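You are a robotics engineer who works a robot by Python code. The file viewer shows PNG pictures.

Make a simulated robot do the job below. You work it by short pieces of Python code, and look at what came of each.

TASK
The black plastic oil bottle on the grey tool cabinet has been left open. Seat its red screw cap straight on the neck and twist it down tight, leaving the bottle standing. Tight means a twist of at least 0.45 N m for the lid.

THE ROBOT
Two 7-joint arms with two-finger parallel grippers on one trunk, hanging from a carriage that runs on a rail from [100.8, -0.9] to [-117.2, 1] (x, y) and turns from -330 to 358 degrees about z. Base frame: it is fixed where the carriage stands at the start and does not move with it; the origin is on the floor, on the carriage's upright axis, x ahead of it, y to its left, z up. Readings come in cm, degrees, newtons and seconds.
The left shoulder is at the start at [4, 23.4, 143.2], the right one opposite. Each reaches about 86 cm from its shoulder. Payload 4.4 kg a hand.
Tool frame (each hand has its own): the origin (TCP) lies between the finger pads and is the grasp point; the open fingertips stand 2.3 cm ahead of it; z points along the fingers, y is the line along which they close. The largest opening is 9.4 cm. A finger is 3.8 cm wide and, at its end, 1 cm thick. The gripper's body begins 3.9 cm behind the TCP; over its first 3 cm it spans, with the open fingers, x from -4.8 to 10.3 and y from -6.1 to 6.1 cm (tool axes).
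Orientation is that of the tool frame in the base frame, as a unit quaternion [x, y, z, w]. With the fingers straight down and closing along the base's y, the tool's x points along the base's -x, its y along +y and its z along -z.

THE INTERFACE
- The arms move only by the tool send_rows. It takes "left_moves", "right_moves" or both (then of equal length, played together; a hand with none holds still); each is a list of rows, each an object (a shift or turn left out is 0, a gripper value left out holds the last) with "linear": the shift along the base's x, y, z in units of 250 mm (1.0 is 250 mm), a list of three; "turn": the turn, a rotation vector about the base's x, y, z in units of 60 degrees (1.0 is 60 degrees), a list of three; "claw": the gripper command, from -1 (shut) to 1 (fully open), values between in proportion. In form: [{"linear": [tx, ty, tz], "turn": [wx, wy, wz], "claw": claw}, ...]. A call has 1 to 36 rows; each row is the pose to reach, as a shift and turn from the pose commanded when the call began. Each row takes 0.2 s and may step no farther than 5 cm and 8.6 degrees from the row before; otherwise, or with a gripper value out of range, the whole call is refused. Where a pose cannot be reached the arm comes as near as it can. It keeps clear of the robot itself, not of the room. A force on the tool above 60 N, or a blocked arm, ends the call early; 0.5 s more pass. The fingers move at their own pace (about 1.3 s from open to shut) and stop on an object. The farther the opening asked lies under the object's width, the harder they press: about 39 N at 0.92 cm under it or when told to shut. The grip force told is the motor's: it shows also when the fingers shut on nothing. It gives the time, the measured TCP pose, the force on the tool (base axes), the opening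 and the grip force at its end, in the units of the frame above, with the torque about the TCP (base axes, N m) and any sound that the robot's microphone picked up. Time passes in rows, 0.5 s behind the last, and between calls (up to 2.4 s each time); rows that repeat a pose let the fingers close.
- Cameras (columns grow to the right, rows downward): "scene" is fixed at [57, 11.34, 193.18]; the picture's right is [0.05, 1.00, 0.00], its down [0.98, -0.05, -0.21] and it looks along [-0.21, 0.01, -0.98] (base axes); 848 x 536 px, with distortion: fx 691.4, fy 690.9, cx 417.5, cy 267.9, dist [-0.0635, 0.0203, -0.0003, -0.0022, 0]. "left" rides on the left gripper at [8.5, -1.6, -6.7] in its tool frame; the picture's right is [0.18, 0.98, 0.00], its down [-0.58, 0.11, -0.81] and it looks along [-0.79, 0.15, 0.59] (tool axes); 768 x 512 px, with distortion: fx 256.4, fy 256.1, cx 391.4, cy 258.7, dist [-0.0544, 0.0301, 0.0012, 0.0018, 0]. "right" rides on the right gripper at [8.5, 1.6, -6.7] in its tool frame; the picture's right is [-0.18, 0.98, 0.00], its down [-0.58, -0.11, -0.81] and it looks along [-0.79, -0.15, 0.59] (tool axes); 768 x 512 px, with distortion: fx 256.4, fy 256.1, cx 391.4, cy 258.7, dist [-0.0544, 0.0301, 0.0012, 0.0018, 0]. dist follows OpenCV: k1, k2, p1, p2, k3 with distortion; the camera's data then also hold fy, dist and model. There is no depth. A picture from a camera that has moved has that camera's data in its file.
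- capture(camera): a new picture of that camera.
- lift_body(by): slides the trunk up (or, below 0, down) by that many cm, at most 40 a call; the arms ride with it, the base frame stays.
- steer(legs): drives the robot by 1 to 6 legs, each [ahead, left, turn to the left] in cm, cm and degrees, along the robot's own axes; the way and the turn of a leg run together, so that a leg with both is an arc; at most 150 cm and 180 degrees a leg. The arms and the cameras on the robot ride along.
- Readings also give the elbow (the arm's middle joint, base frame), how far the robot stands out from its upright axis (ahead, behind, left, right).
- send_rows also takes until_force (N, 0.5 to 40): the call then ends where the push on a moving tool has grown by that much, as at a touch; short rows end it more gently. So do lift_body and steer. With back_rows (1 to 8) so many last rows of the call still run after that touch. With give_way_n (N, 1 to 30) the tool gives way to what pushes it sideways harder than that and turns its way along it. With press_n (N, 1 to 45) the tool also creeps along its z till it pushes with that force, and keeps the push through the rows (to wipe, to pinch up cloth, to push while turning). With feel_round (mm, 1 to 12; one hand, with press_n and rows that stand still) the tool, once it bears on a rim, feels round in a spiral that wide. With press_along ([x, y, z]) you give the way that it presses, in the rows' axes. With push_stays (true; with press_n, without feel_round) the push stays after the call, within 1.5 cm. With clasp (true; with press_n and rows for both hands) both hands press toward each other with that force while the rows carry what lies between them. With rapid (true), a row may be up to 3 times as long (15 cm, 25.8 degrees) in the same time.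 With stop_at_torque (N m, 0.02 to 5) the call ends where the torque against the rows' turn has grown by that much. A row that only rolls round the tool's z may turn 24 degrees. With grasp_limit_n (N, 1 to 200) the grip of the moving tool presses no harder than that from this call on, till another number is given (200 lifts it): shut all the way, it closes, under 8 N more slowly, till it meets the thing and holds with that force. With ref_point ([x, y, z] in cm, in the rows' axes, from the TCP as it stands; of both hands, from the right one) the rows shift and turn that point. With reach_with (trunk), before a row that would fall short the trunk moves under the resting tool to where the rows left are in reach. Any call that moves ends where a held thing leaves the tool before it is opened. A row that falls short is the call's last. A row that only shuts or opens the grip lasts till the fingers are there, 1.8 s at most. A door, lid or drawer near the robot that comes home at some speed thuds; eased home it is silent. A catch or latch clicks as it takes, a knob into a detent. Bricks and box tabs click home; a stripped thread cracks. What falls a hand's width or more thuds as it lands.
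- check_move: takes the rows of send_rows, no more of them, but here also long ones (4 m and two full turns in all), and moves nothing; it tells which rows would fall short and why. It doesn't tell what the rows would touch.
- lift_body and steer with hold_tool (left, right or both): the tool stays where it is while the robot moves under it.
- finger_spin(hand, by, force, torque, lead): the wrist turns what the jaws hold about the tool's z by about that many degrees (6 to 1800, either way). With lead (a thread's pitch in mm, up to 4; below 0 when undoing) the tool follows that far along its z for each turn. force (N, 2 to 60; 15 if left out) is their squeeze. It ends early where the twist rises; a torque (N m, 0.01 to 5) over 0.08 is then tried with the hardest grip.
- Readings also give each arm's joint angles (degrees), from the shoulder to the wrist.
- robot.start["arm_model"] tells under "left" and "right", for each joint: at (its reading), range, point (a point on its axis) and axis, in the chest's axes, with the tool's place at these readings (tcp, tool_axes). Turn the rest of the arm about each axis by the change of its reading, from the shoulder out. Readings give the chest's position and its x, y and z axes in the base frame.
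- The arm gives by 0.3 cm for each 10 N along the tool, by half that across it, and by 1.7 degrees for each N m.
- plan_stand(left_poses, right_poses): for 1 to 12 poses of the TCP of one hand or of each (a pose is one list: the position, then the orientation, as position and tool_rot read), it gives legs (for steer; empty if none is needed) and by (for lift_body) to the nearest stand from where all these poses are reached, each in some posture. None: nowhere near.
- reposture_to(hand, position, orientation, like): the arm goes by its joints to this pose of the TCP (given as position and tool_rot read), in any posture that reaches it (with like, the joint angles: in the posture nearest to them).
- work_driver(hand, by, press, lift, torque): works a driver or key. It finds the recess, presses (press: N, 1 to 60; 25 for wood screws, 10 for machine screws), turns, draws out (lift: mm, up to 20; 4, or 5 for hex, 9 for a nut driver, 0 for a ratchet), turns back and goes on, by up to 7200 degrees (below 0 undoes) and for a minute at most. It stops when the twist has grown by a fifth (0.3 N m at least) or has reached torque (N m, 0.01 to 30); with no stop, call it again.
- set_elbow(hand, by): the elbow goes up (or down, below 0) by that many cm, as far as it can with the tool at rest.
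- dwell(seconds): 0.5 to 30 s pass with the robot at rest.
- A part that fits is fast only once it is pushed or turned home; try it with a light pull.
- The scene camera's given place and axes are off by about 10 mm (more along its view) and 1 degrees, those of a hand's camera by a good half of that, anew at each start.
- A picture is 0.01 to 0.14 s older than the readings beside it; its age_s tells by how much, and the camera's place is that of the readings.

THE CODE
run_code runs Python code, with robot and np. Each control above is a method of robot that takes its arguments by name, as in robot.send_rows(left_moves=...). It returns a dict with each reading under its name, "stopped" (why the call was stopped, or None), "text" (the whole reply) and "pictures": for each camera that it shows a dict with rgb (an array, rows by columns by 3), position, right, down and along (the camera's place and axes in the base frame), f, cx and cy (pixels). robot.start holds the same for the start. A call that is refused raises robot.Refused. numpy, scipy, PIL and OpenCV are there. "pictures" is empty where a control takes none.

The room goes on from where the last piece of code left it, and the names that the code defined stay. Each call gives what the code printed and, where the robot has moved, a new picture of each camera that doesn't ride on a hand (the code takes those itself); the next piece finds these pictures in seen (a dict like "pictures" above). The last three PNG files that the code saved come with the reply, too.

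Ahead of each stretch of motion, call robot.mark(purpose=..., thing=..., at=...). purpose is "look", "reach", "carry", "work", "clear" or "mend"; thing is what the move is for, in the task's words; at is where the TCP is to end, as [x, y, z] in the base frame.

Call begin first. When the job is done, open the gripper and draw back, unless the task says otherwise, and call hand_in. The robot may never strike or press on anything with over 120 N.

Request:
begin()

```text
The code runs in /workdir/runs/start0.
time: 0.0
left_position: [39.65, 27.78, 99.97]
left_tool_rot: [0.0, 1.0, 0.0, 0.0]
left_ft_force: [-0.1, 0.5, 0.2]
left_wrist_torque: [-0.02, -0.01, -0.04]
left_grip_width: 9.4
left_grasp_force: 0.1
left_joint angles: [3.8, 22.2, -11.9, 110.9, 23.8, -108.5, 19.3]
left_elbow: [9.45, 36.82, 108.67]
right_position: [61.93, -6.08, 133.59]
right_tool_rot: [-0.001, 1.0, 0.0, 0.0]
right_ft_force: [0.8, 0.8, 0.8]
right_wrist_torque: [0.0, -0.01, 0.01]
right_grip_width: 9.42
right_grasp_force: 0.1
right_joint angles: [89.2, 15.4, -76.9, 70.8, -95.0, 101.9, -125.1]
right_elbow: [40.8, -30.45, 143.38]
trunk travel left (down, up): [-56.9, 20.1]
robot x, y, heading: [0.13, -0.3, 0.1]
stands out: [67.2, 9.4, 44.3, 38.2]
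chest position: [-0.04, 0.04, 143.21]
chest axes: [[1.0, 0.0, 0.0], [0.0, 1.0, 0.0], [0.0, 0.0, 1.0]]
at 0 s; pictures: scene
```

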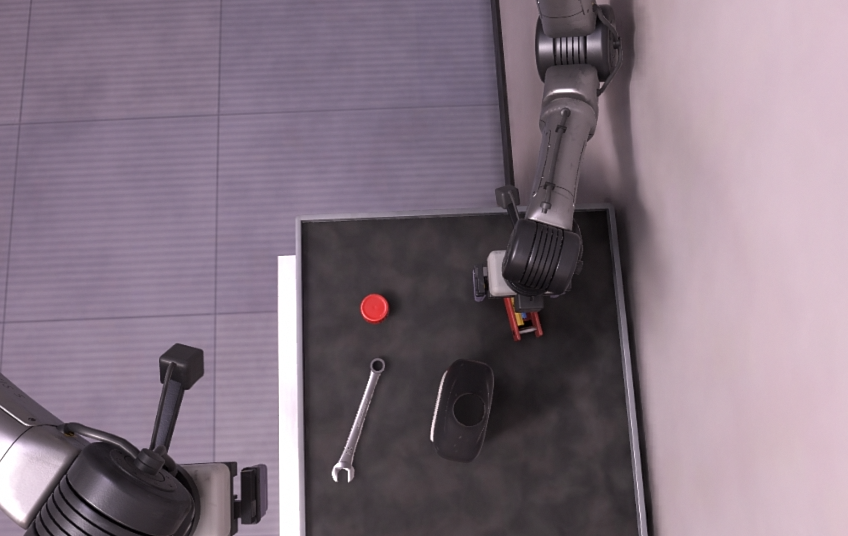

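```python
from PIL import Image
import cv2, json
print(robot.start.keys())
print(robot.start['arm_model'])
P={}
for c in ['scene','left','right']:
    r=robot.capture(camera=c)
    p=r['pictures'][c]; P[c]=p
    print(c,{k:v for k,v in p.items() if k!='rgb'})
    Image.fromarray(p['rgb']).save(f'{c}0.png')
```

```text
dict_keys(['stopped', 'text', 'time', 'left_position', 'left_tool_rot', 'left_ft_force', 'left_wrist_torque', 'left_grip_width', 'left_grasp_force', 'left_joint angles', 'left_elbow', 'right_position', 'right_tool_rot', 'right_ft_force', 'right_wrist_torque', 'right_grip_width', 'right_grasp_force', 'right_joint angles', 'right_elbow', 'trunk travel left (down, up)', 'robot x, y, heading', 'stands out', 'chest position', 'chest axes', 'pictures', 'arm_model'])
{'left': {'at': [3.81, 22.24, -11.92, 110.87, 23.83, -108.48, 19.3], 'range': [[-66.0, 170.0], [-23.0, 147.0], [-147.0, 147.0], [2.0, 144.0], [-164.0, 164.0], [-115.0, 115.0], [-172.0, 172.0]], 'point': [[4.0, 16.14, 0.0], [4.0, 23.43, 0.0], [4.69, 27.69, -10.37], [9.37, 37.01, -34.63], [19.97, 34.64, -34.04], [39.78, 27.7, -27.03], [39.78, 27.7, -32.53]], 'axis': [[0.0, -1.0, 0.0], [0.9978, 0.0, 0.0664], [-0.0614, -0.3785, 0.9236], [-0.1816, -0.9056, -0.3832], [-0.8952, 0.3135, -0.3168], [-0.3305, -0.9438, 0.0], [0.0002, -0.0001, 1.0]], 'slides': [False, False, False, False, False, False, False], 'tcp': [39.78, 27.7, -43.23], 'tool_axes': [[-1.0, 0.0, 0.0002], [0.0, 1.0, 0.0001], [-0.0002, 0.0001, -1.0]]}, 'right': {'at': [89.19, 15.36, -76.91, 70.84, -95.04, 101.89, -125.13], 'range': [[-66.0, 170.0], [-23.0, 147.0], [-147.0, 147.0], [2.0, 144.0], [-164.0, 164.0], [-115.0, 115.0], [-172.0, 172.0]], 'point': [[4.0, -16.14, 0.0], [4.0, -23.44, 0.0], [14.83, -26.41, -0.15], [40.93, -30.42, 0.19], [49.37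, -23.83, 2.07], [61.83, -6.11, 6.63], [61.83, -6.11, 1.13]], 'axis': [[0.0, -1.0, 0.0], [-0.0141, 0.0, -0.9999], [0.9642, -0.2648, -0.0136], [-0.0463, -0.2185, 0.9747], [0.5631, 0.8003, 0.2061], [-0.8179, 0.5754, 0.0], [0.0, 0.0, -1.0]], 'slides': [False, False, False, False, False, False, False], 'tcp': [61.83, -6.11, -9.57], 'tool_axes': [[-1.0, 0.0, 0.0], [0.0, 1.0, 0.0], [0.0, 0.0, -1.0]]}}
scene {'position': array([ 57.  ,  11.34, 193.18]), 'right': array([0.0469, 0.9989, 0.    ]), 'down': array([ 0.9757, -0.0459, -0.2144]), 'along': array([-0.2142,  0.0101, -0.9767]), 'f': 691.4, 'cx': 417.5, 'cy': 267.9, 'fy': 690.9, 'dist': array([-0.0635,  0.0203, -0.0003, -0.0022,  0.    ]), 'model': 'radial', 'age_s': 0.046}
left {'position': array([ 31.4 ,  26.21, 106.6 ]), 'right': array([-1.843e-01,  9.829e-01, -3.000e-04]), 'down': array([0.5815, 0.1094, 0.8062]), 'along': array([ 0.7924,  0.1484, -0.5917]), 'f': 256.4, 'cx': 391.4, 'cy': 258.7, 'fy': 256.1, 'dist': array([-0.0544,  0.0301,  0.0012,  0.0018,  0.    ]), 'model': 'radial', 'age_s': 0.047}
right {'position': array([ 53.33,  -4.55, 140.29]), 'right': array([0.1859, 0.9826, 0.001 ]), 'down': array([ 0.5807, -0.1107,  0.8065]), 'along': array([ 0.7926, -0.1493, -0.5912]), 'f': 256.4, 'cx': 391.4, 'cy': 258.7, 'fy': 256.1, 'dist': array([-0.0544,  0.0301,  0.0012,  0.0018,  0.    ]), 'model': 'radial', 'age_s': 0.044}
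at 0 s; pictures: scene0.png, left0.png, right0.png
```

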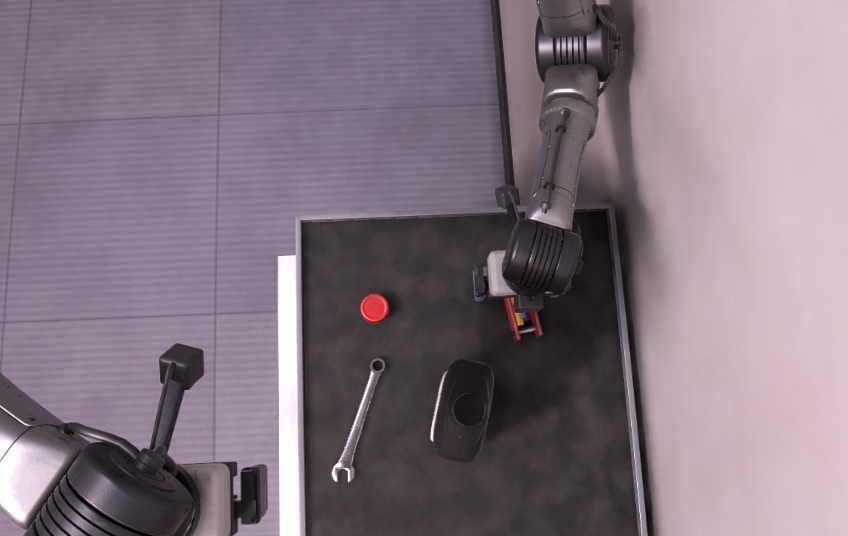

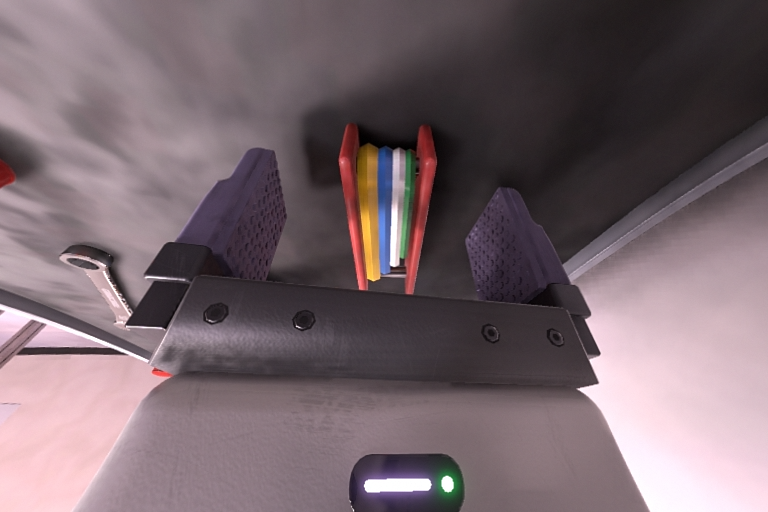

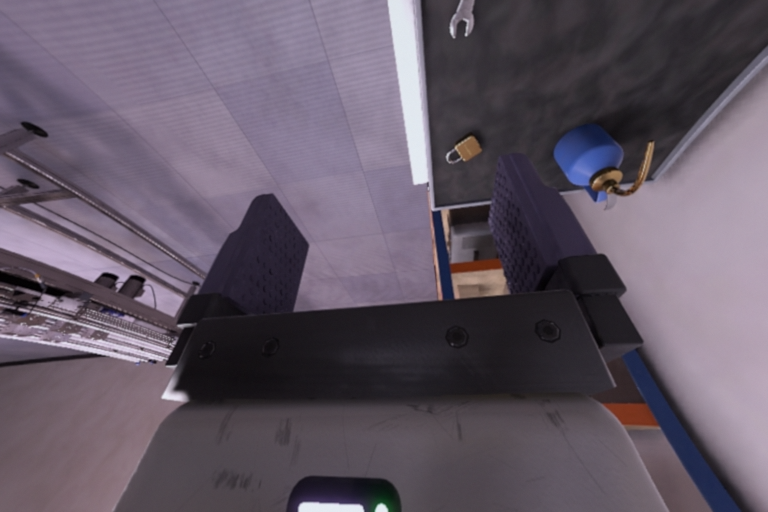

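```python
def K(p): return np.array([[p['f'],0,p['cx']],[0,p['fy'],p['cy']],[0,0,1.]])
def Rm(p): return np.array([p['right'],p['down'],p['along']])
def ray(p,uv):
    n=cv2.undistortPointsIter(np.array([[uv]],float),K(p),np.array(p['dist']),None,None,(3,100,1e-10))[0,0]
    d=Rm(p).T@np.array([n[0],n[1],1]); return np.array(p['position'],float),d/np.linalg.norm(d)
def proj(p,X):
    X=np.atleast_2d(np.array(X,float)); c=(X-p['position'])@Rm(p).T
    return cv2.projectPoints(c,np.zeros(3),np.zeros(3),K(p),np.array(p['dist']))[0][:,0]
def onz(p,uv,z):
    o,d=ray(p,uv); return o+d*(z-o[2])/d[2]
def tri(*obs):
    A=np.zeros((3,3));b=np.zeros(3);rs=[ray(p,uv) for p,uv in obs]
    for o,d in rs:
        M=np.eye(3)-np.outer(d,d);A+=M;b+=M@o
    X=np.linalg.solve(A,b)
    return X,[float(np.linalg.norm(np.cross(X-o,d))) for o,d in rs]
def crop(p,box,s,name,gamma=1.0):
    a=p['rgb'][box[1]:box[3],box[0]:box[2]].astype(float)/255
    a=(a**gamma*255).astype(np.uint8)
    Image.fromarray(a).resize(((box[2]-box[0])*s,(box[3]-box[1])*s),Image.BICUBIC).save(name)
print(tri((P['scene'],(377,366)),(P['left'],(84,262))))
print(tri((P['scene'],(343,472)),(P['right'],(461,26))))
print(tri((P['scene'],(343,472)),(P['right'],(461,26)),(P['left'],(122,325))))
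crop(P['scene'],(400,335,530,485),7,'a.png',0.55)
crop(P['scene'],(345,280,405,340),12,'b.png',0.8)
crop(P['left'],(0,130,220,400),4,'c.png',0.8)
```

```text
(array([49.84118391,  6.44329786, 95.95214991]), [0.5643027788311981, 0.5643027788312166])
(array([ 62.7163524 ,   1.76730913, 100.97709091]), [0.6287002629777372, 0.6287002629777354])
(array([63.28282652,  1.83804312, 96.360834  ]), [0.9231683865635288, 0.9965938514920466, 0.32096904281290706])
at 0 s; pictures: a.png, b.png, c.png
```

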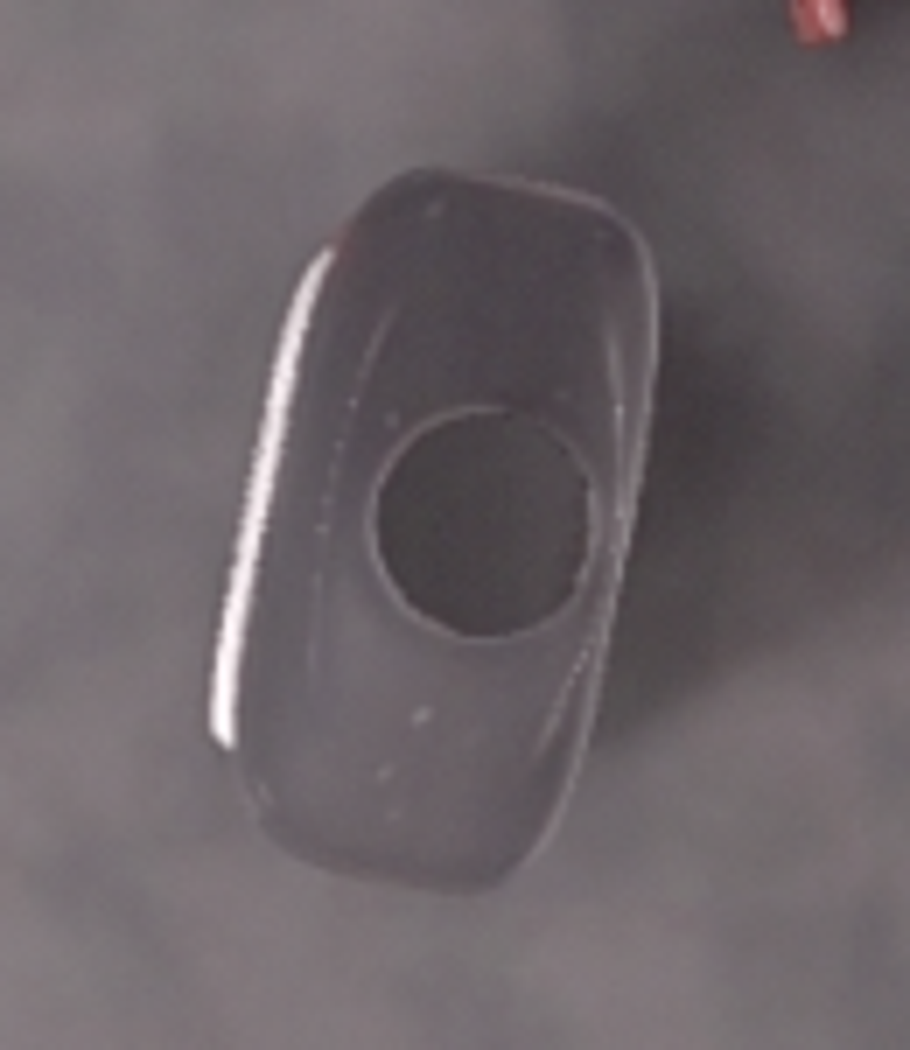

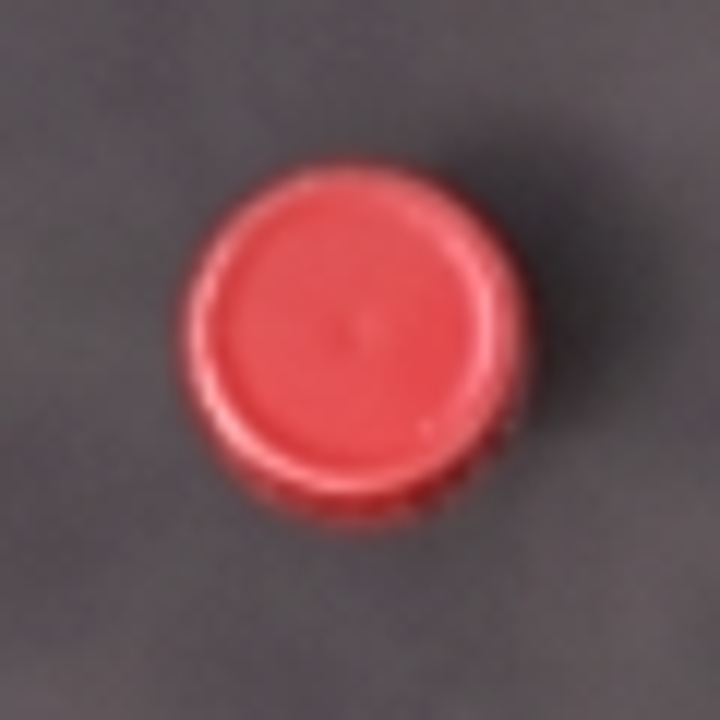

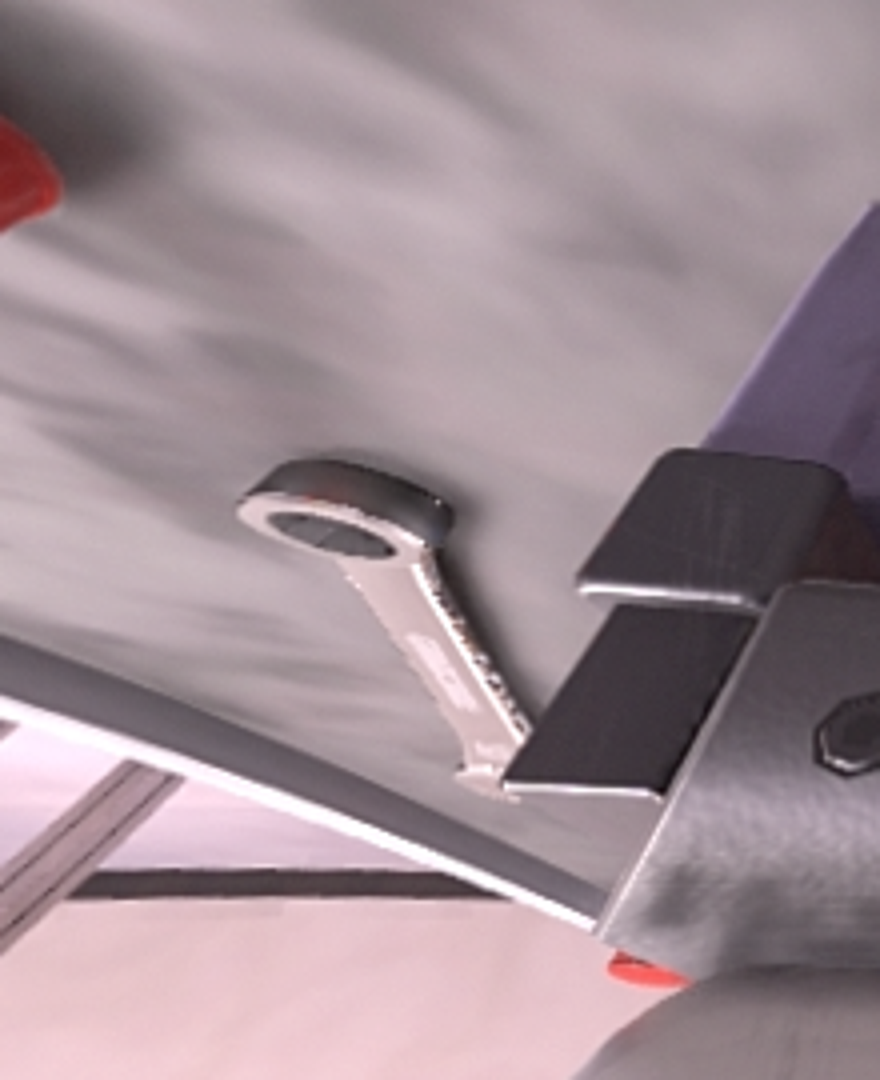

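```python
S=P['scene']
for n,X in [('lelbow',[9.45,36.82,108.67]),('lcam',P['left']['position']),('rcam',P['right']['position']),('lwrist',[39.65,27.78,116.2]),('rwrist',[61.93,-6.08,149.8]),('rtcp',[61.93,-6.08,133.59]),('rtip',[61.93,-6.08+5.2,131.3]),('ltip',[39.65,27.78-5.2,97.7])]:
    print(n,proj(S,X).round(1))
for uv in [(490,0),(500,150),(502,180)]: print('floor',onz(S,uv,0).round(1))
for uv in [(297,217),(614,204),(648,530),(300,530)]: print('cab',onz(S,uv,96.5).round(1))
print('cap',onz(S,(374.3,306.8),97.3))
for z in (112,116,120): print('neck',onz(S,(468.8,409.2),z), np.linalg.norm(onz(S,(452.3,409.2),z)-onz(S,(485.3,409.2),z)))
for uv in [(464,359),(492,364),(436,455),(470,462)]: print('body',onz(S,uv,110).round(1))
for uv in [(516,340),(543,335),(505,297)]: print('hex',onz(S,uv,97).round(1))
crop(S,(450,0,680,360),3,'a.png',0.7)
crop(S,(0,320,300,536),3,'b.png',0.7)
```

```text
lelbow [[588.1  51.4]]
lcam [[521.9 213.7]]
rcam [[206.4 379.4]]
lwrist [[553.5 257.6]]
rwrist [[133.  514.3]]
rtcp [[211.  488.5]]
rtip [[278.7 483.5]]
ltip [[491.5 289.4]]
floor [-71.   40.4   0. ]
floor [-20.2  39.6   0. ]
floor [-10.7  39.5  -0. ]
cab [27.4 -4.8 96.5]
cab [27.5 41.7 96.5]
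cab [73.3 41.6 96.5]
cab [70.9 -5.  96.5]
cap [41.27348621  6.01686136 97.3       ]
neck [ 56.16841733  17.31740422 112.        ] 3.8142853719630287
neck [ 56.20939208  17.02287827 116.        ] 3.626343249668719
neck [ 56.25036684  16.72835232 120.        ] 3.438401127374409
body [ 50.2  17.2 110. ]
body [ 51.   20.6 110. ]
body [ 61.2  13.3 110. ]
body [ 62.2  17.2 110. ]
hex [46.9 25.6 97. ]
hex [46.3 29.4 97. ]
hex [40.7 24.5 97. ]
at 0 s; pictures: a.png, b.png
```

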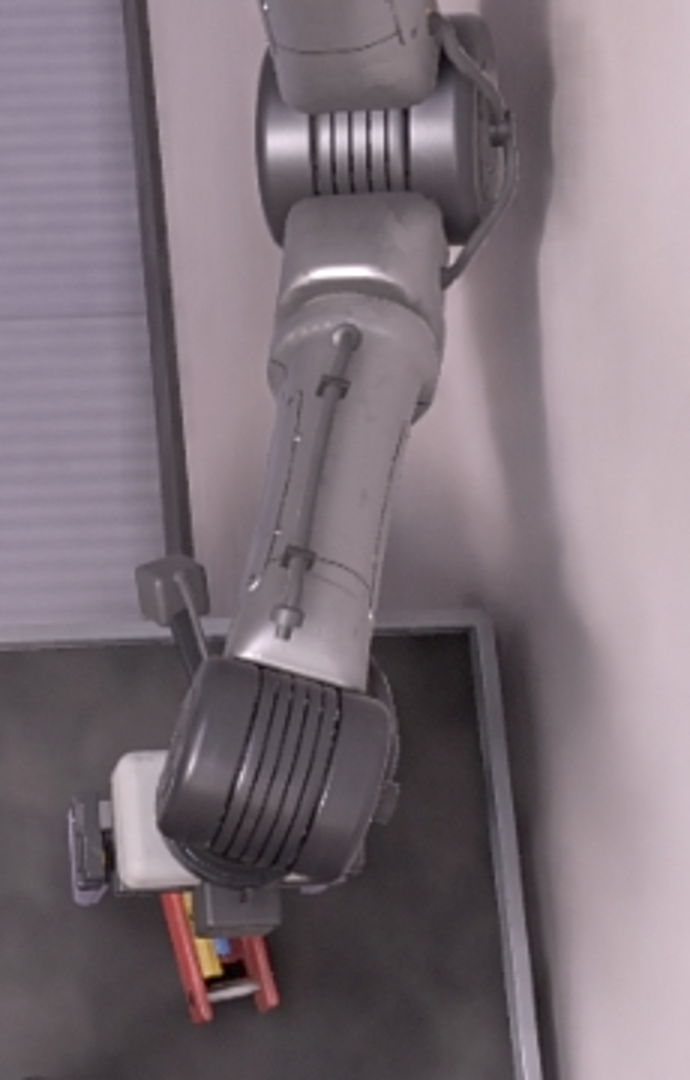

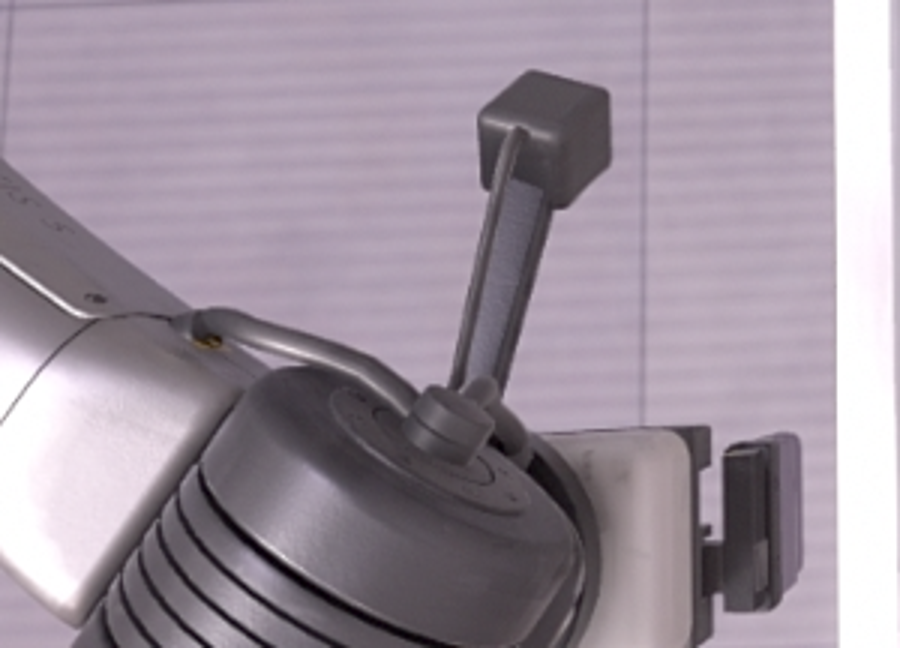

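```python
from scipy.spatial.transform import Rotation as Ro
cur={'left':[np.array(robot.start['left_position'],float),Ro.from_quat(robot.start['left_tool_rot'])],
     'right':[np.array(robot.start['right_position'],float),Ro.from_quat(robot.start['right_tool_rot'])]}
DOWN=Ro.from_quat([0,1,0,0])
def side(heading,tilt): return Ro.from_euler('z',heading,degrees=True)*Ro.from_euler('y',-(90-tilt),degrees=True)*DOWN
def row(h,p,R,claw=None):
    d={'linear':((np.array(p)-cur[h][0])/25).tolist(),'turn':((R*cur[h][1].inv()).as_rotvec(degrees=True)/60).tolist()}
    if claw is not None: d['claw']=float(claw)
    return d
print(robot.check_move(left_moves=[row('left',[39.6,27.3,104],side(-3,75)),row('left',[42,23,108],side(-14,25)),row('left',[52.5,19.4,106.5],side(-14,25))]))
print(robot.check_move(right_moves=[row('right',[41.3,7.7,108],DOWN),row('right',[41.3,7.7,97.6],DOWN),row('right',[43,8,120],DOWN),row('right',[56,18.6,121],DOWN),row('right',[56,18.6,116],DOWN)]))
AM=robot.start['arm_model']
def fk(h,q,chest=np.array([0,0,143.2])):
    m=AM[h];T=np.eye(4);pts=[]
    for i in range(7):
        p=np.array(m['point'][i]);a=np.array(m['axis'][i]);a=a/np.linalg.norm(a)
        pts.append(T[:3,:3]@p+T[:3,3]+chest)
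        R=Ro.from_rotvec(a*np.radians(q[i]-m['at'][i])).as_matrix()
        A=np.eye(4);A[:3,:3]=R;A[:3,3]=p-R@p;T=T@A
    return T[:3,:3]@np.array(m['tcp'])+T[:3,3]+chest,Ro.from_matrix(T[:3,:3]@np.array(m['tool_axes']).T),pts
def ik(h,q,p,R,chest=np.array([0,0,143.2])):
    q=np.array(q,float)
    def e(q):
        a,b,_=fk(h,q,chest);return np.r_[np.array(p)-a,(R*b.inv()).as_rotvec()*30]
    for it in range(300):
        e0=e(q)
        if np.linalg.norm(e0)<1e-3:break
        J=np.array([(e0-e(q+np.eye(7)[i]*.01))/.01 for i in range(7)]).T
        dq=np.linalg.pinv(J,1e-4)@e0; q+=dq*min(1,2/np.abs(dq).max())
    return q
q=AM['left']['at']
for p,R in [([39.6,27.3,104],side(-3,75)),([42,23,108],side(-14,25)),([52.5,19.4,106.5],side(-14,25))]:
    q=ik('left',q,p,R);print(q.round(0),fk('left',q)[2][3].round(1))
q=AM['right']['at']
for p in [[41.3,7.7,108],[41.3,7.7,97.6],[43,8,120],[56,18.6,121],[56,18.6,116]]:
    q=ik('right',q,p,DOWN);print(q.round(0),fk('right',q)[2][3].round(1))
```

```text
{'stopped': None, 'text': 'every row is in reach', 'every row is in reach': '', 'pictures': {}}
{'stopped': None, 'text': 'every row is in reach', 'every row is in reach': '', 'pictures': {}}
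[  -1.   24.  -10.  122.   21. -100.   19.] [  6.5  38.3 108.8]
[-16.  22.  -9. 127.   9. -41.  10.] [ -2.6  37.1 108.8]
[  1.  16. -15. 110.   8. -42.   9.] [  7.8  33.  107.1]
[  65.    7.  -92.   95. -115.   87.  -91.] [ 38.  -24.7 127.2]
[  57.    4.  -98.   83. -122.   77.  -96.] [ 35.4 -23.2 122.6]
[  74.    6.  -84.   98. -105.   96.  -89.] [ 40.3 -24.5 133.5]
[  80.  -18.  -83.   45. -104.   91. -118.] [ 38.2  -8.8 137.6]
[  76.  -19.  -85.   41. -106.   86. -120.] [ 37.4  -8.1 135.1]
at 0 s; pictures: scene
```

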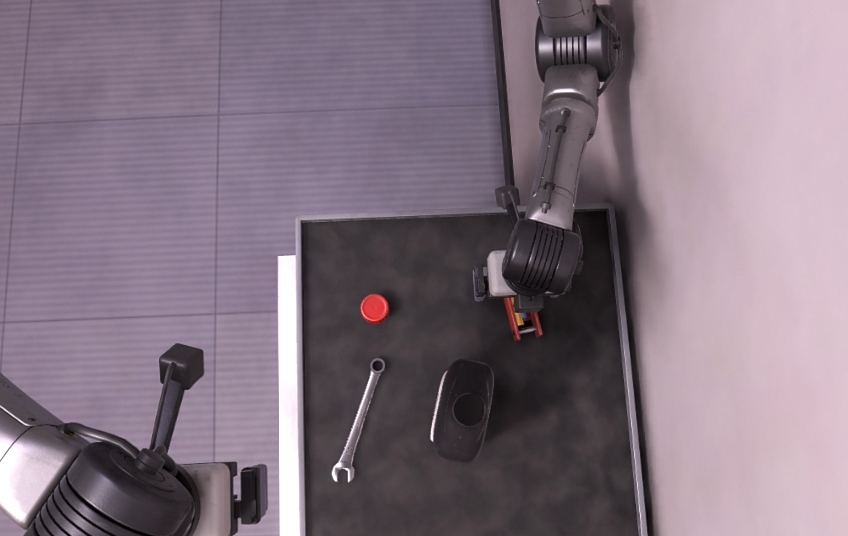

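```python
def upd(r):
    global last
    last=r
    for h in ('left','right'):
        if h+'_position' in r: cur[h]=[np.array(r[h+'_position'],float),Ro.from_quat(r[h+'_tool_rot'])]
    print(r['text'])
    return r
robot.mark(purpose='reach',thing='black plastic oil bottle',at=[41,23.3,108])
r=upd(robot.set_elbow(hand='left',by=-1.5))
```

```text
time: 0.9
left_position: [39.64, 27.76, 99.96]
left_tool_rot: [0.0, 1.0, 0.0, 0.0]
left_ft_force: [-0.3, -0.1, -0.4]
left_wrist_torque: [0.0, 0.01, 0.0]
left_grip_width: 9.4
left_grasp_force: 0.1
left_joint angles: [3.0, 17.9, -8.0, 110.9, 19.4, -110.4, 14.4]
left_elbow: [9.01, 34.48, 107.96]
right_position: [61.93, -6.09, 133.59]
right_tool_rot: [-0.001, 1.0, 0.0, 0.0]
right_ft_force: [0.1, -0.8, -0.6]
right_wrist_torque: [-0.02, -0.01, -0.02]
right_grip_width: 9.42
right_grasp_force: 0.1
right_joint angles: [89.2, 15.4, -76.9, 70.8, -95.0, 101.9, -125.1]
right_elbow: [40.8, -30.45, 143.38]
trunk travel left (down, up): [-56.9, 20.1]
robot x, y, heading: [0.13, -0.3, 0.1]
stands out: [67.2, 9.4, 41.3, 38.2]
chest position: [-0.04, 0.03, 143.2]
chest axes: [[1.0, 0.0, 0.0], [0.0, 1.0, -0.0001], [0.0, 0.0001, 1.0]]
at 1 s; pictures: scene
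```

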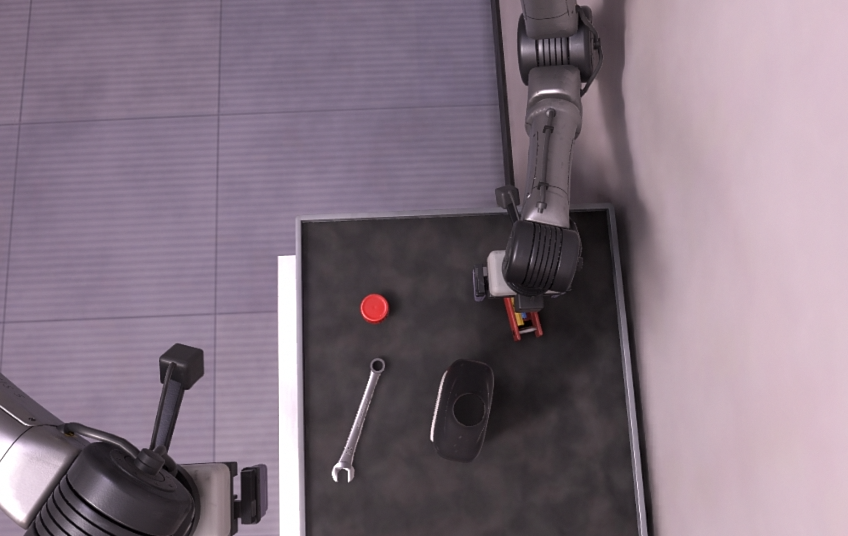

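```python
from math import comb
def ease(n):
    t=np.arange(1,n+1)/n; return 0.45*t+0.55*(0.5-0.5*np.cos(np.pi*t))
def path(h,pts,R=None,n=10,claw=None,claw0=None):
    c=[cur[h][0]]+[np.array(p,float) for p in pts];k=len(c)-1
    R0=cur[h][1]; rv=((R if R is not None else R0)*R0.inv()).as_rotvec()
    out=[]
    for s in ease(n):
        p=sum(comb(k,i)*s**i*(1-s)**(k-i)*c[i] for i in range(k+1))
        out.append(row(h,p,Ro.from_rotvec(rv*s)*R0,claw))
    return out
def yaw(a): return Ro.from_euler('z',a,degrees=True)*DOWN
def cw(w): return w/9.4*2-1
H={}
def snap(tag,cams=('left','right')):
    for c in cams:
        p=robot.capture(camera=c)['pictures'][c];H[c+tag]=p
        Image.fromarray(p['rgb']).save(f'{c}{tag}.png')
robot.mark(purpose='reach',thing='red screw cap',at=[41.3,7.7,97.7])
r=upd(robot.send_rows(left_moves=path('left',[[39.6,27.5,108],[40.5,24,108]],side(-14,25),11),
   right_moves=path('right',[[45,5,133],[42,7,125]],yaw(25),11,claw=cw(7.5))))
snap('1')
```

```text
time: 3.7
left_position: [40.58, 24.0, 107.96]
left_tool_rot: [0.101, 0.837, -0.066, 0.533]
left_ft_force: [-0.4, 0.2, 1.0]
left_wrist_torque: [0.02, -0.04, 0.0]
left_grip_width: 9.4
left_grasp_force: 0.0
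left_joint angles: [-19.5, 17.6, -3.6, 128.5, 15.7, -41.7, 0.4]
left_elbow: [-4.67, 34.6, 108.37]
right_position: [41.89, 6.92, 124.96]
right_tool_rot: [-0.216, 0.976, -0.001, 0.0]
right_ft_force: [0.1, 0.0, 0.6]
right_wrist_torque: [-0.01, 0.02, -0.02]
right_grip_width: 7.49
right_grasp_force: 0.2
right_joint angles: [82.9, 8.2, -85.8, 103.0, -96.1, 94.6, -110.7]
right_elbow: [41.24, -25.64, 139.0]
left joints allow a turn about the tool's z of: [290.0, -80.0]
right joints allow a turn about the tool's z of: [280.0, -60.0]
trunk travel left (down, up): [-56.9, 20.1]
robot x, y, heading: [0.13, -0.3, 0.1]
stands out: [49.0, 12.0, 41.2, 31.4]
chest position: [-0.04, 0.04, 143.25]
chest axes: [[1.0, 0.0, 0.0], [0.0, 1.0, 0.0], [0.0, 0.0, 1.0]]
at 4 s; pictures: scene, left1.png, right1.png
```

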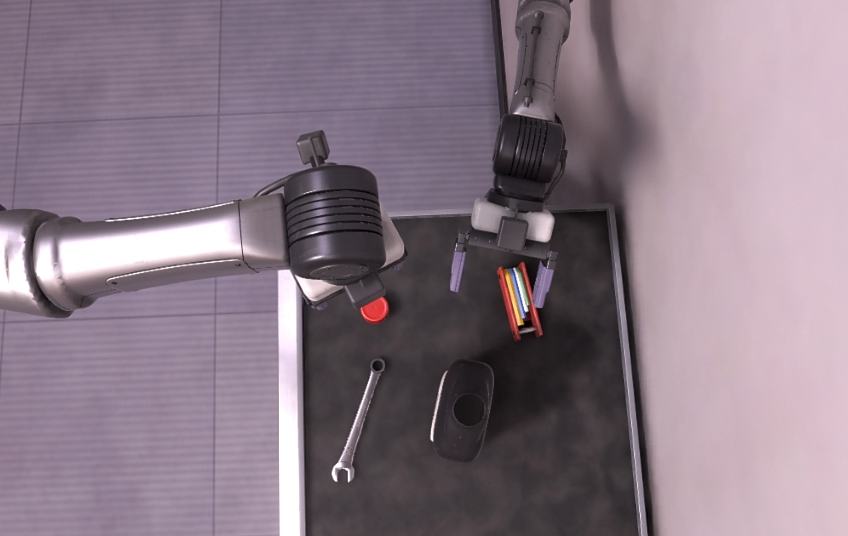

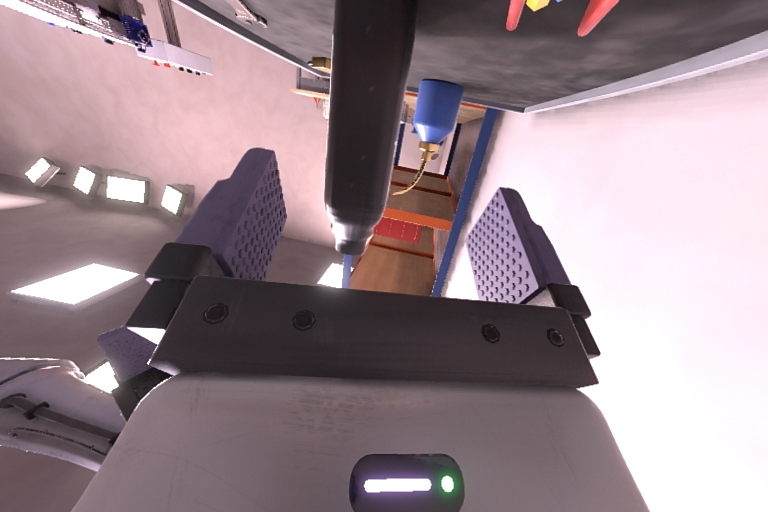

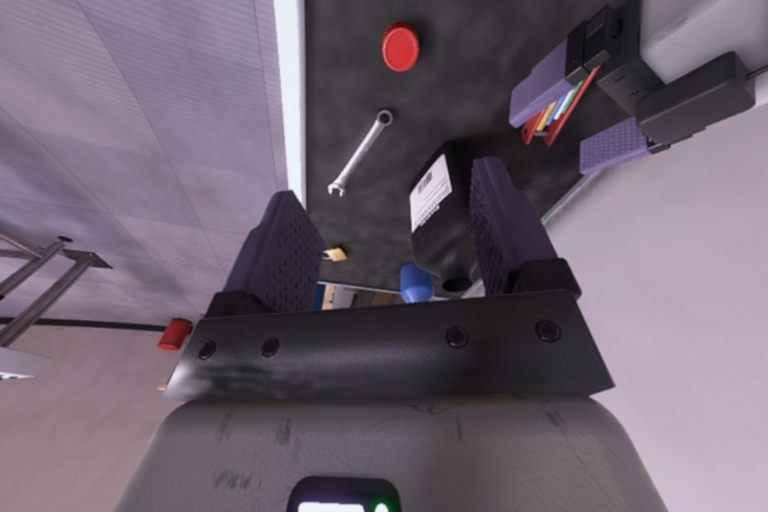

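```python
H['scene1']=seen['scene']
crop(H['left1'],(300,170,420,280),8,'a.png',0.7)
crop(H['right1'],(390,130,510,305),6,'b.png',0.55)
crop(H['right1'],(355,10,445,140),8,'c.png',0.7)
print(tri((H['right1'],(457,284)),(H['left1'],(349,249))))
print(tri((H['right1'],(457,284)),(S,(468.8+12,409.2))))
print(tri((H['right1'],(400,50)),(S,(374.3+12,306.8))))
print(tri((H['right1'],(385,118)),(P['left'],(82.5,263.5))))
```

```text
(array([ 56.08861588,  18.15626404, 116.62387913]), [0.26207555064964116, 0.2620755506496256])
(array([ 56.23719716,  18.36165027, 116.68437068]), [0.09416724489248614, 0.09416724489247635])
(array([41.38030589,  7.73328514, 97.52442904]), [0.027922756449108573, 0.027922756449109746])
(array([49.18402866,  7.94351622, 96.63296114]), [0.015607939487313365, 0.015607939487332828])
at 4 s; pictures: a.png, b.png, c.png
```

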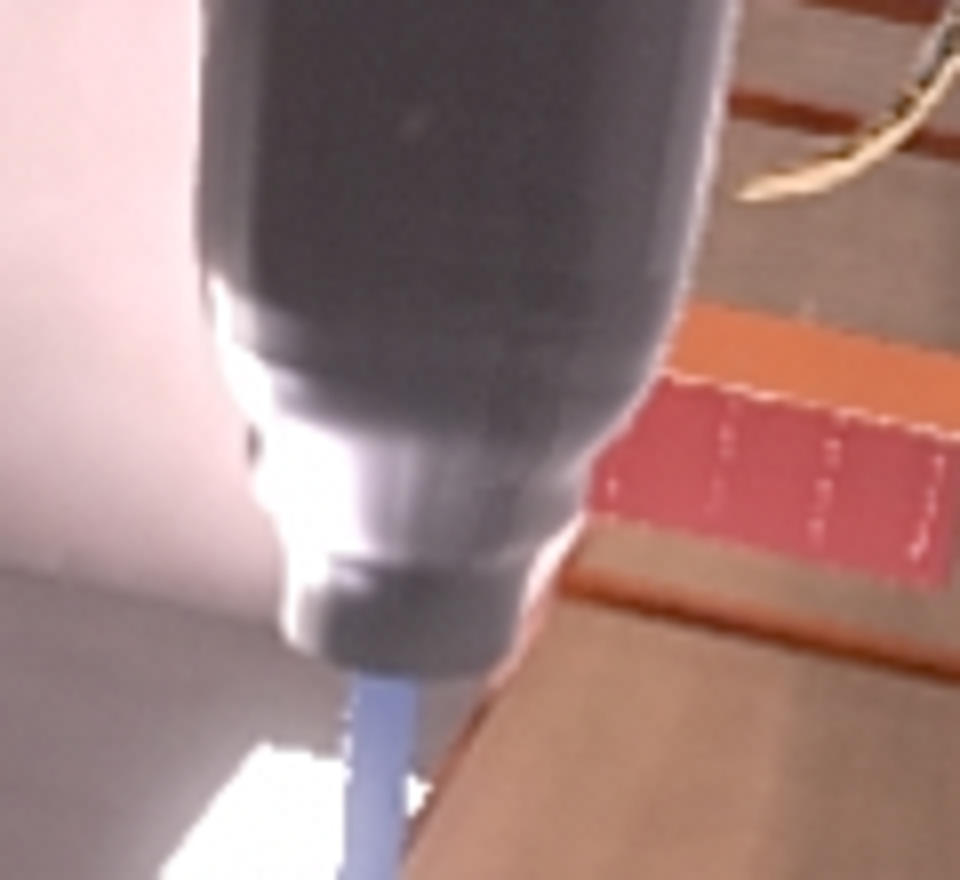

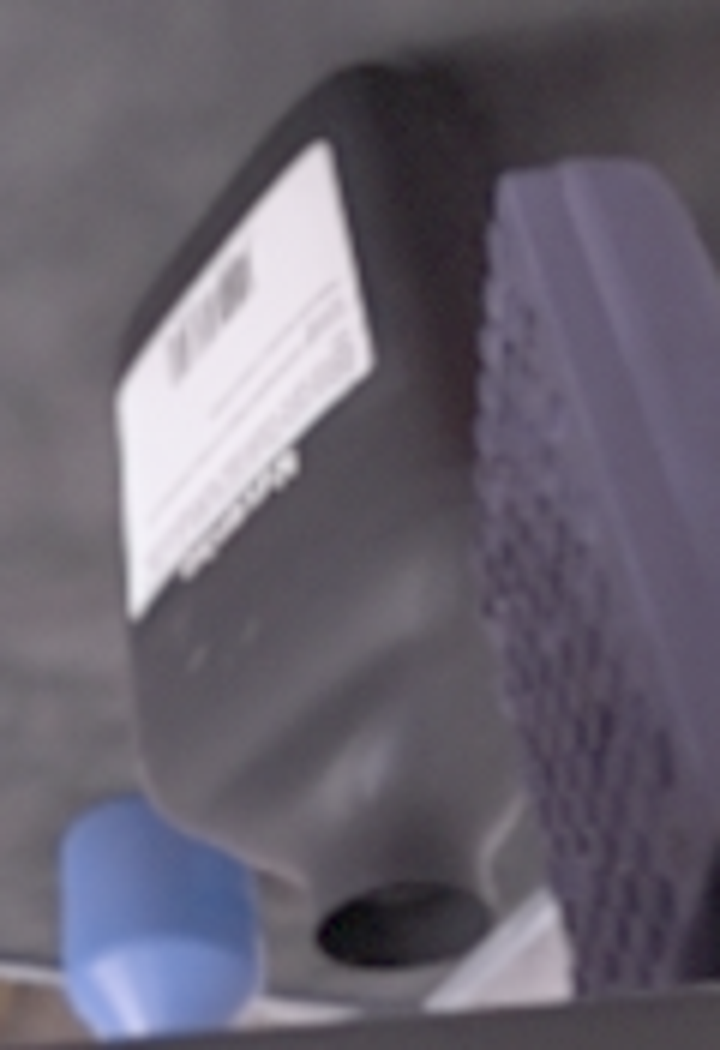

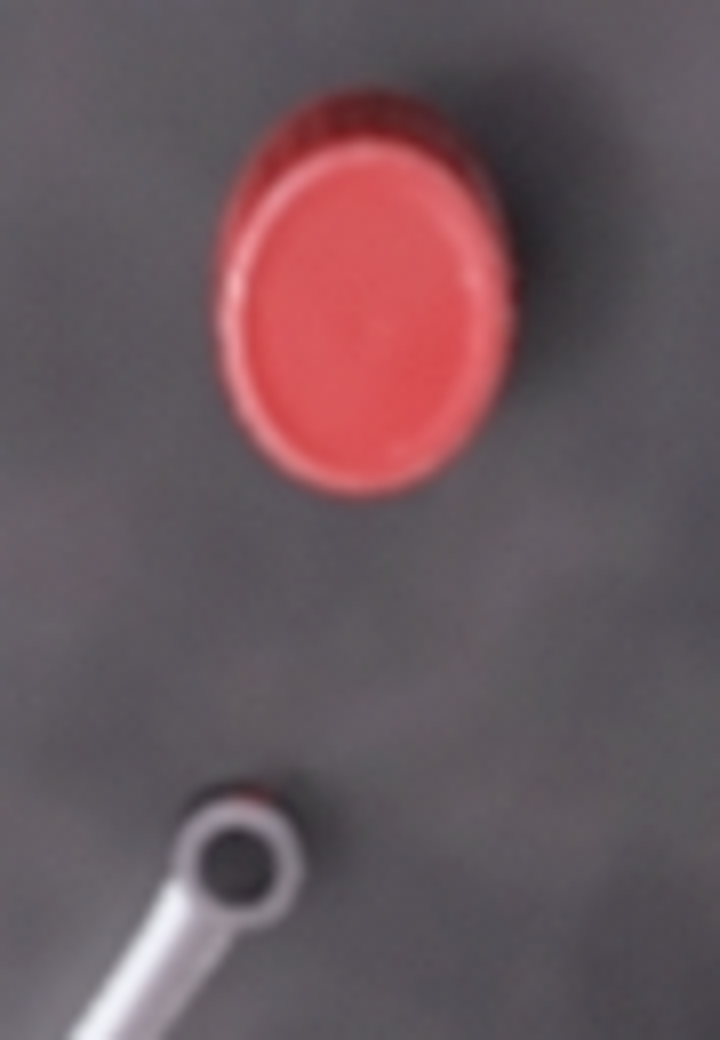

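```python
TP={'right1':[cur['right'][0].copy(),cur['right'][1]],'left1':[cur['left'][0].copy(),cur['left'][1]]}
def snap(tag,cams=('left','right')):
    for c in cams:
        p=robot.capture(camera=c)['pictures'][c];H[c+tag]=p
        if c in cur: TP[c+tag]=[cur[c][0].copy(),cur[c][1]]
        Image.fromarray(p['rgb']).save(f'{c}{tag}.png')
r=upd(robot.send_rows(right_moves=path('right',[[41.35,7.7,102.5]],yaw(25),8)))
snap('2',['right'])
```

```text
time: 5.6
left_position: [40.59, 24.0, 107.95]
left_tool_rot: [0.103, 0.838, -0.066, 0.532]
left_ft_force: [-0.3, -0.9, 1.2]
left_wrist_torque: [-0.03, 0.05, 0.02]
left_grip_width: 9.4
left_grasp_force: 0.1
left_joint angles: [-19.4, 17.6, -3.6, 128.5, 15.7, -41.8, 0.4]
left_elbow: [-5.02, 34.46, 108.41]
right_position: [41.32, 7.68, 102.69]
right_tool_rot: [-0.216, 0.976, 0.0, 0.0]
right_ft_force: [-0.4, -0.6, 1.1]
right_wrist_torque: [0.02, 0.0, -0.02]
right_grip_width: 7.49
right_grasp_force: 0.0
right_joint angles: [65.7, 5.0, -101.2, 88.8, -114.5, 77.2, -116.1]
right_elbow: [38.27, -23.57, 127.25]
right joints allow a turn about the tool's z of: [320.0, -60.0]
trunk travel left (down, up): [-56.9, 20.1]
robot x, y, heading: [0.13, -0.3, 0.1]
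stands out: [47.5, 12.0, 41.2, 30.5]
chest position: [-0.05, 0.04, 143.25]
chest axes: [[1.0, 0.0, -0.0001], [0.0, 1.0, 0.0], [0.0001, 0.0, 1.0]]
at 6 s; pictures: scene, right2.png
```

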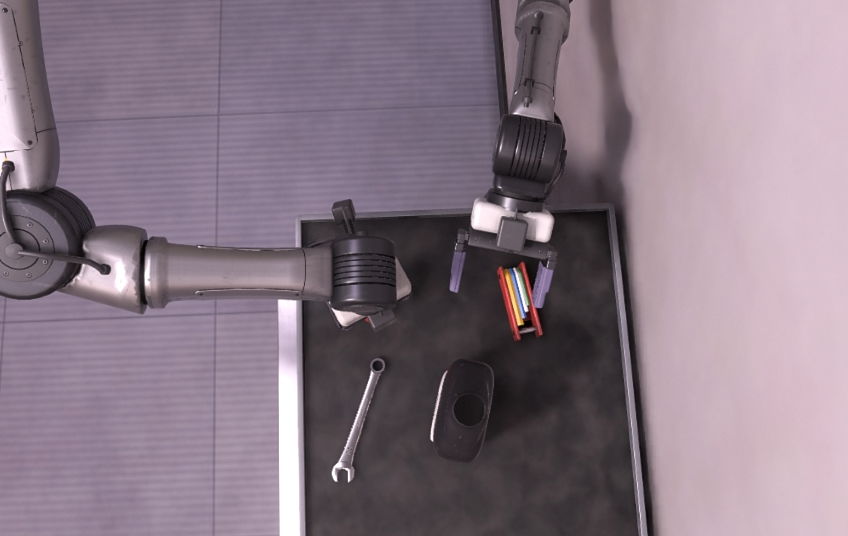

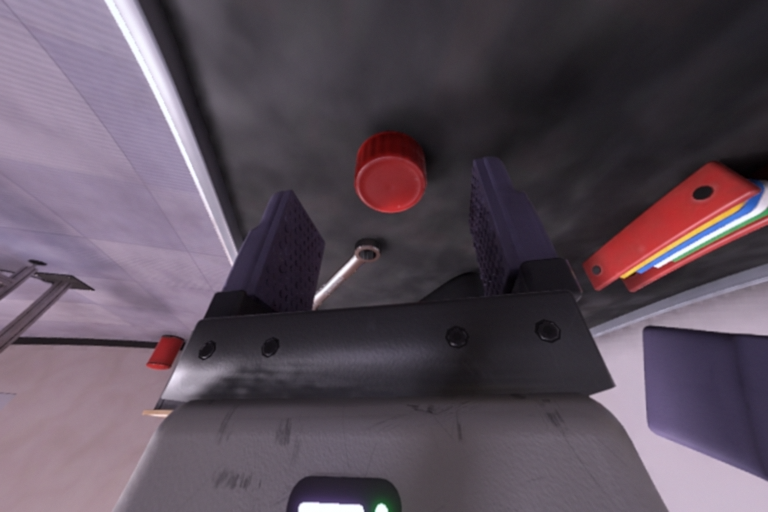

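```python
from scipy.optimize import least_squares
def redcontour(p,box,s=4):
    a=p['rgb'][box[1]:box[3],box[0]:box[2]].astype(np.float32)
    a=cv2.resize(a,None,fx=s,fy=s,interpolation=cv2.INTER_CUBIC)
    f=a[...,0]-0.5*(a[...,1]+a[...,2])-3
    loc=cv2.dilate(cv2.GaussianBlur(f,(0,0),2),np.ones((4*s+1,4*s+1)))
    m=((f>0.5*loc)&(f>14)).astype(np.uint8)
    m=cv2.morphologyEx(m,cv2.MORPH_CLOSE,np.ones((3*s+1,3*s+1)))
    c=max(cv2.findContours(m,cv2.RETR_EXTERNAL,cv2.CHAIN_APPROX_NONE)[0],key=cv2.contourArea)[:,0]
    return ((c+.5)/s-.5+box[:2])[::6]
th=np.linspace(0,2*np.pi,120,endpoint=False)
def circ(x,y,z,r): return np.c_[x+r*np.cos(th),y+r*np.sin(th),z+0*th]
from scipy.spatial import ConvexHull
def hulld(uv,pts):
    e=ConvexHull(uv).equations; return (pts@e[:,:2].T+e[:,2]).max(1)
c1=redcontour(H['right1'],(370,10,430,85));c2=redcontour(H['right2'],(345,120,440,225))
def res(v):
    X=np.r_[circ(v[0],v[1],v[2],v[4]-.1),circ(v[0],v[1],v[2]-.15,v[4]),circ(v[0],v[1],v[3],v[4])]
    return np.r_[hulld(proj(H['right1'],X),c1),hulld(proj(H['right2'],X),c2)]
f=least_squares(res,[41.3,7.7,97.5,95.3,2],loss='soft_l1',f_scale=.5);print(f.x,np.std(f.fun))
print(tri((H['right1'],(384.4,117.6)),(H['right2'],(367,254))))
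crop(H['right2'],(240,120,560,320),4,'a.png',0.6)
p=H['right2'];T,R=TP['right2']
im=Image.open('a.png');from PIL import ImageDraw;d=ImageDraw.Draw(im)
for y in(-3.745,3.745):
  for x in (-1.9,0,1.9):
    for z in (2.3,0):
        u=(proj(p,T+R.apply([x,y,z]))[0]-[240,120]+.5)*4;d.ellipse([u[0]-3,u[1]-3,u[0]+3,u[1]+3],fill='yellow')
im.save('a.png')
```

```text
[41.20725564  7.6726317  98.33256661 96.17870247  1.91334698] 0.5321541485798478
(array([49.01595305,  7.81237385, 96.97566389]), [0.020381837487982505, 0.02038183748798408])
at 6 s; pictures: a.png
```

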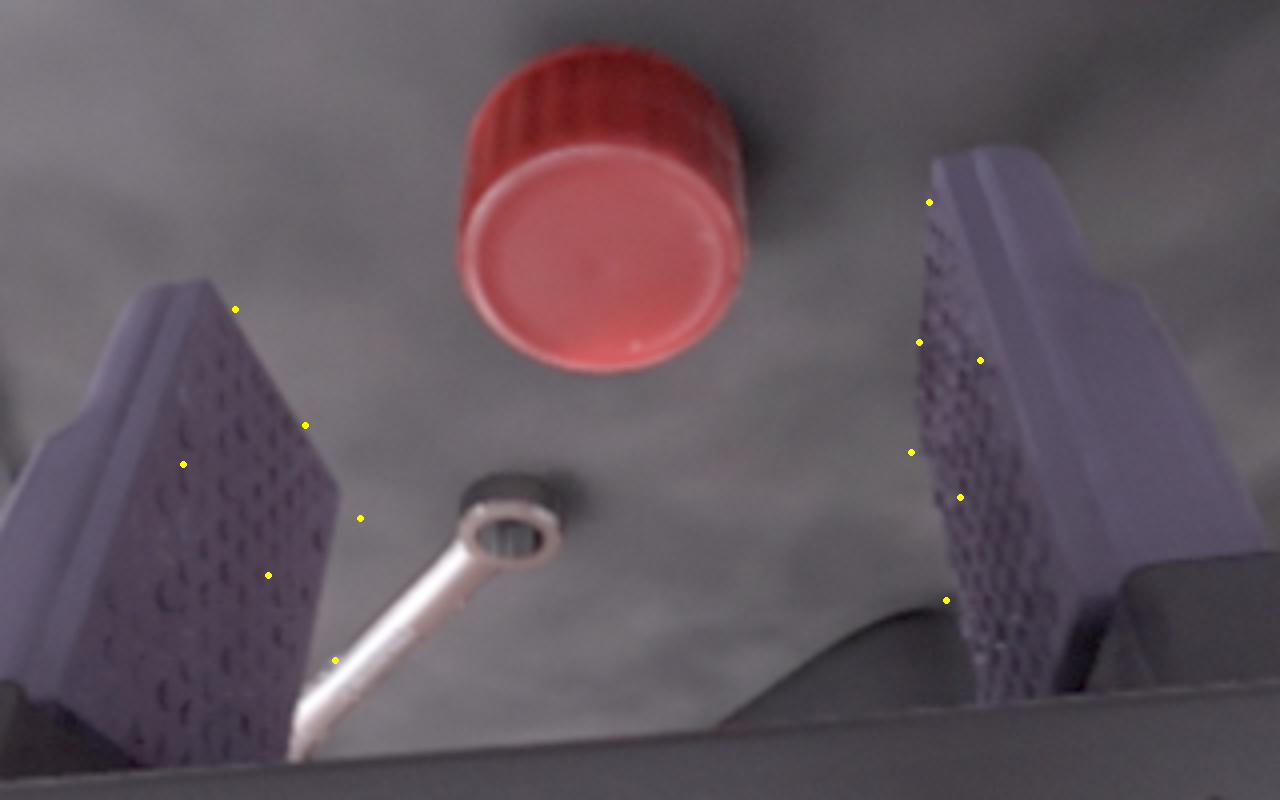

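```python
def multi(items,name,s=8,g=0.5):
    ims=[]
    for p,b in items:
        crop(p,b,s,'/tmp/t.png',g);ims.append(np.array(Image.open('/tmp/t.png')))
    Image.fromarray(np.hstack(ims)).save(name)
multi([(P['right'],(250,170,330,270)),(P['right'],(460,140,540,240))],'a.png')
multi([(H['right1'],(260,170,340,270)),(H['right1'],(440,140,520,240))],'b.png')
multi([(H['left1'],(230,135,310,235)),(H['left1'],(450,170,530,270))],'c.png',g=.8)
```

```text
at 6 s; pictures: b.png, t.png, c.png
```

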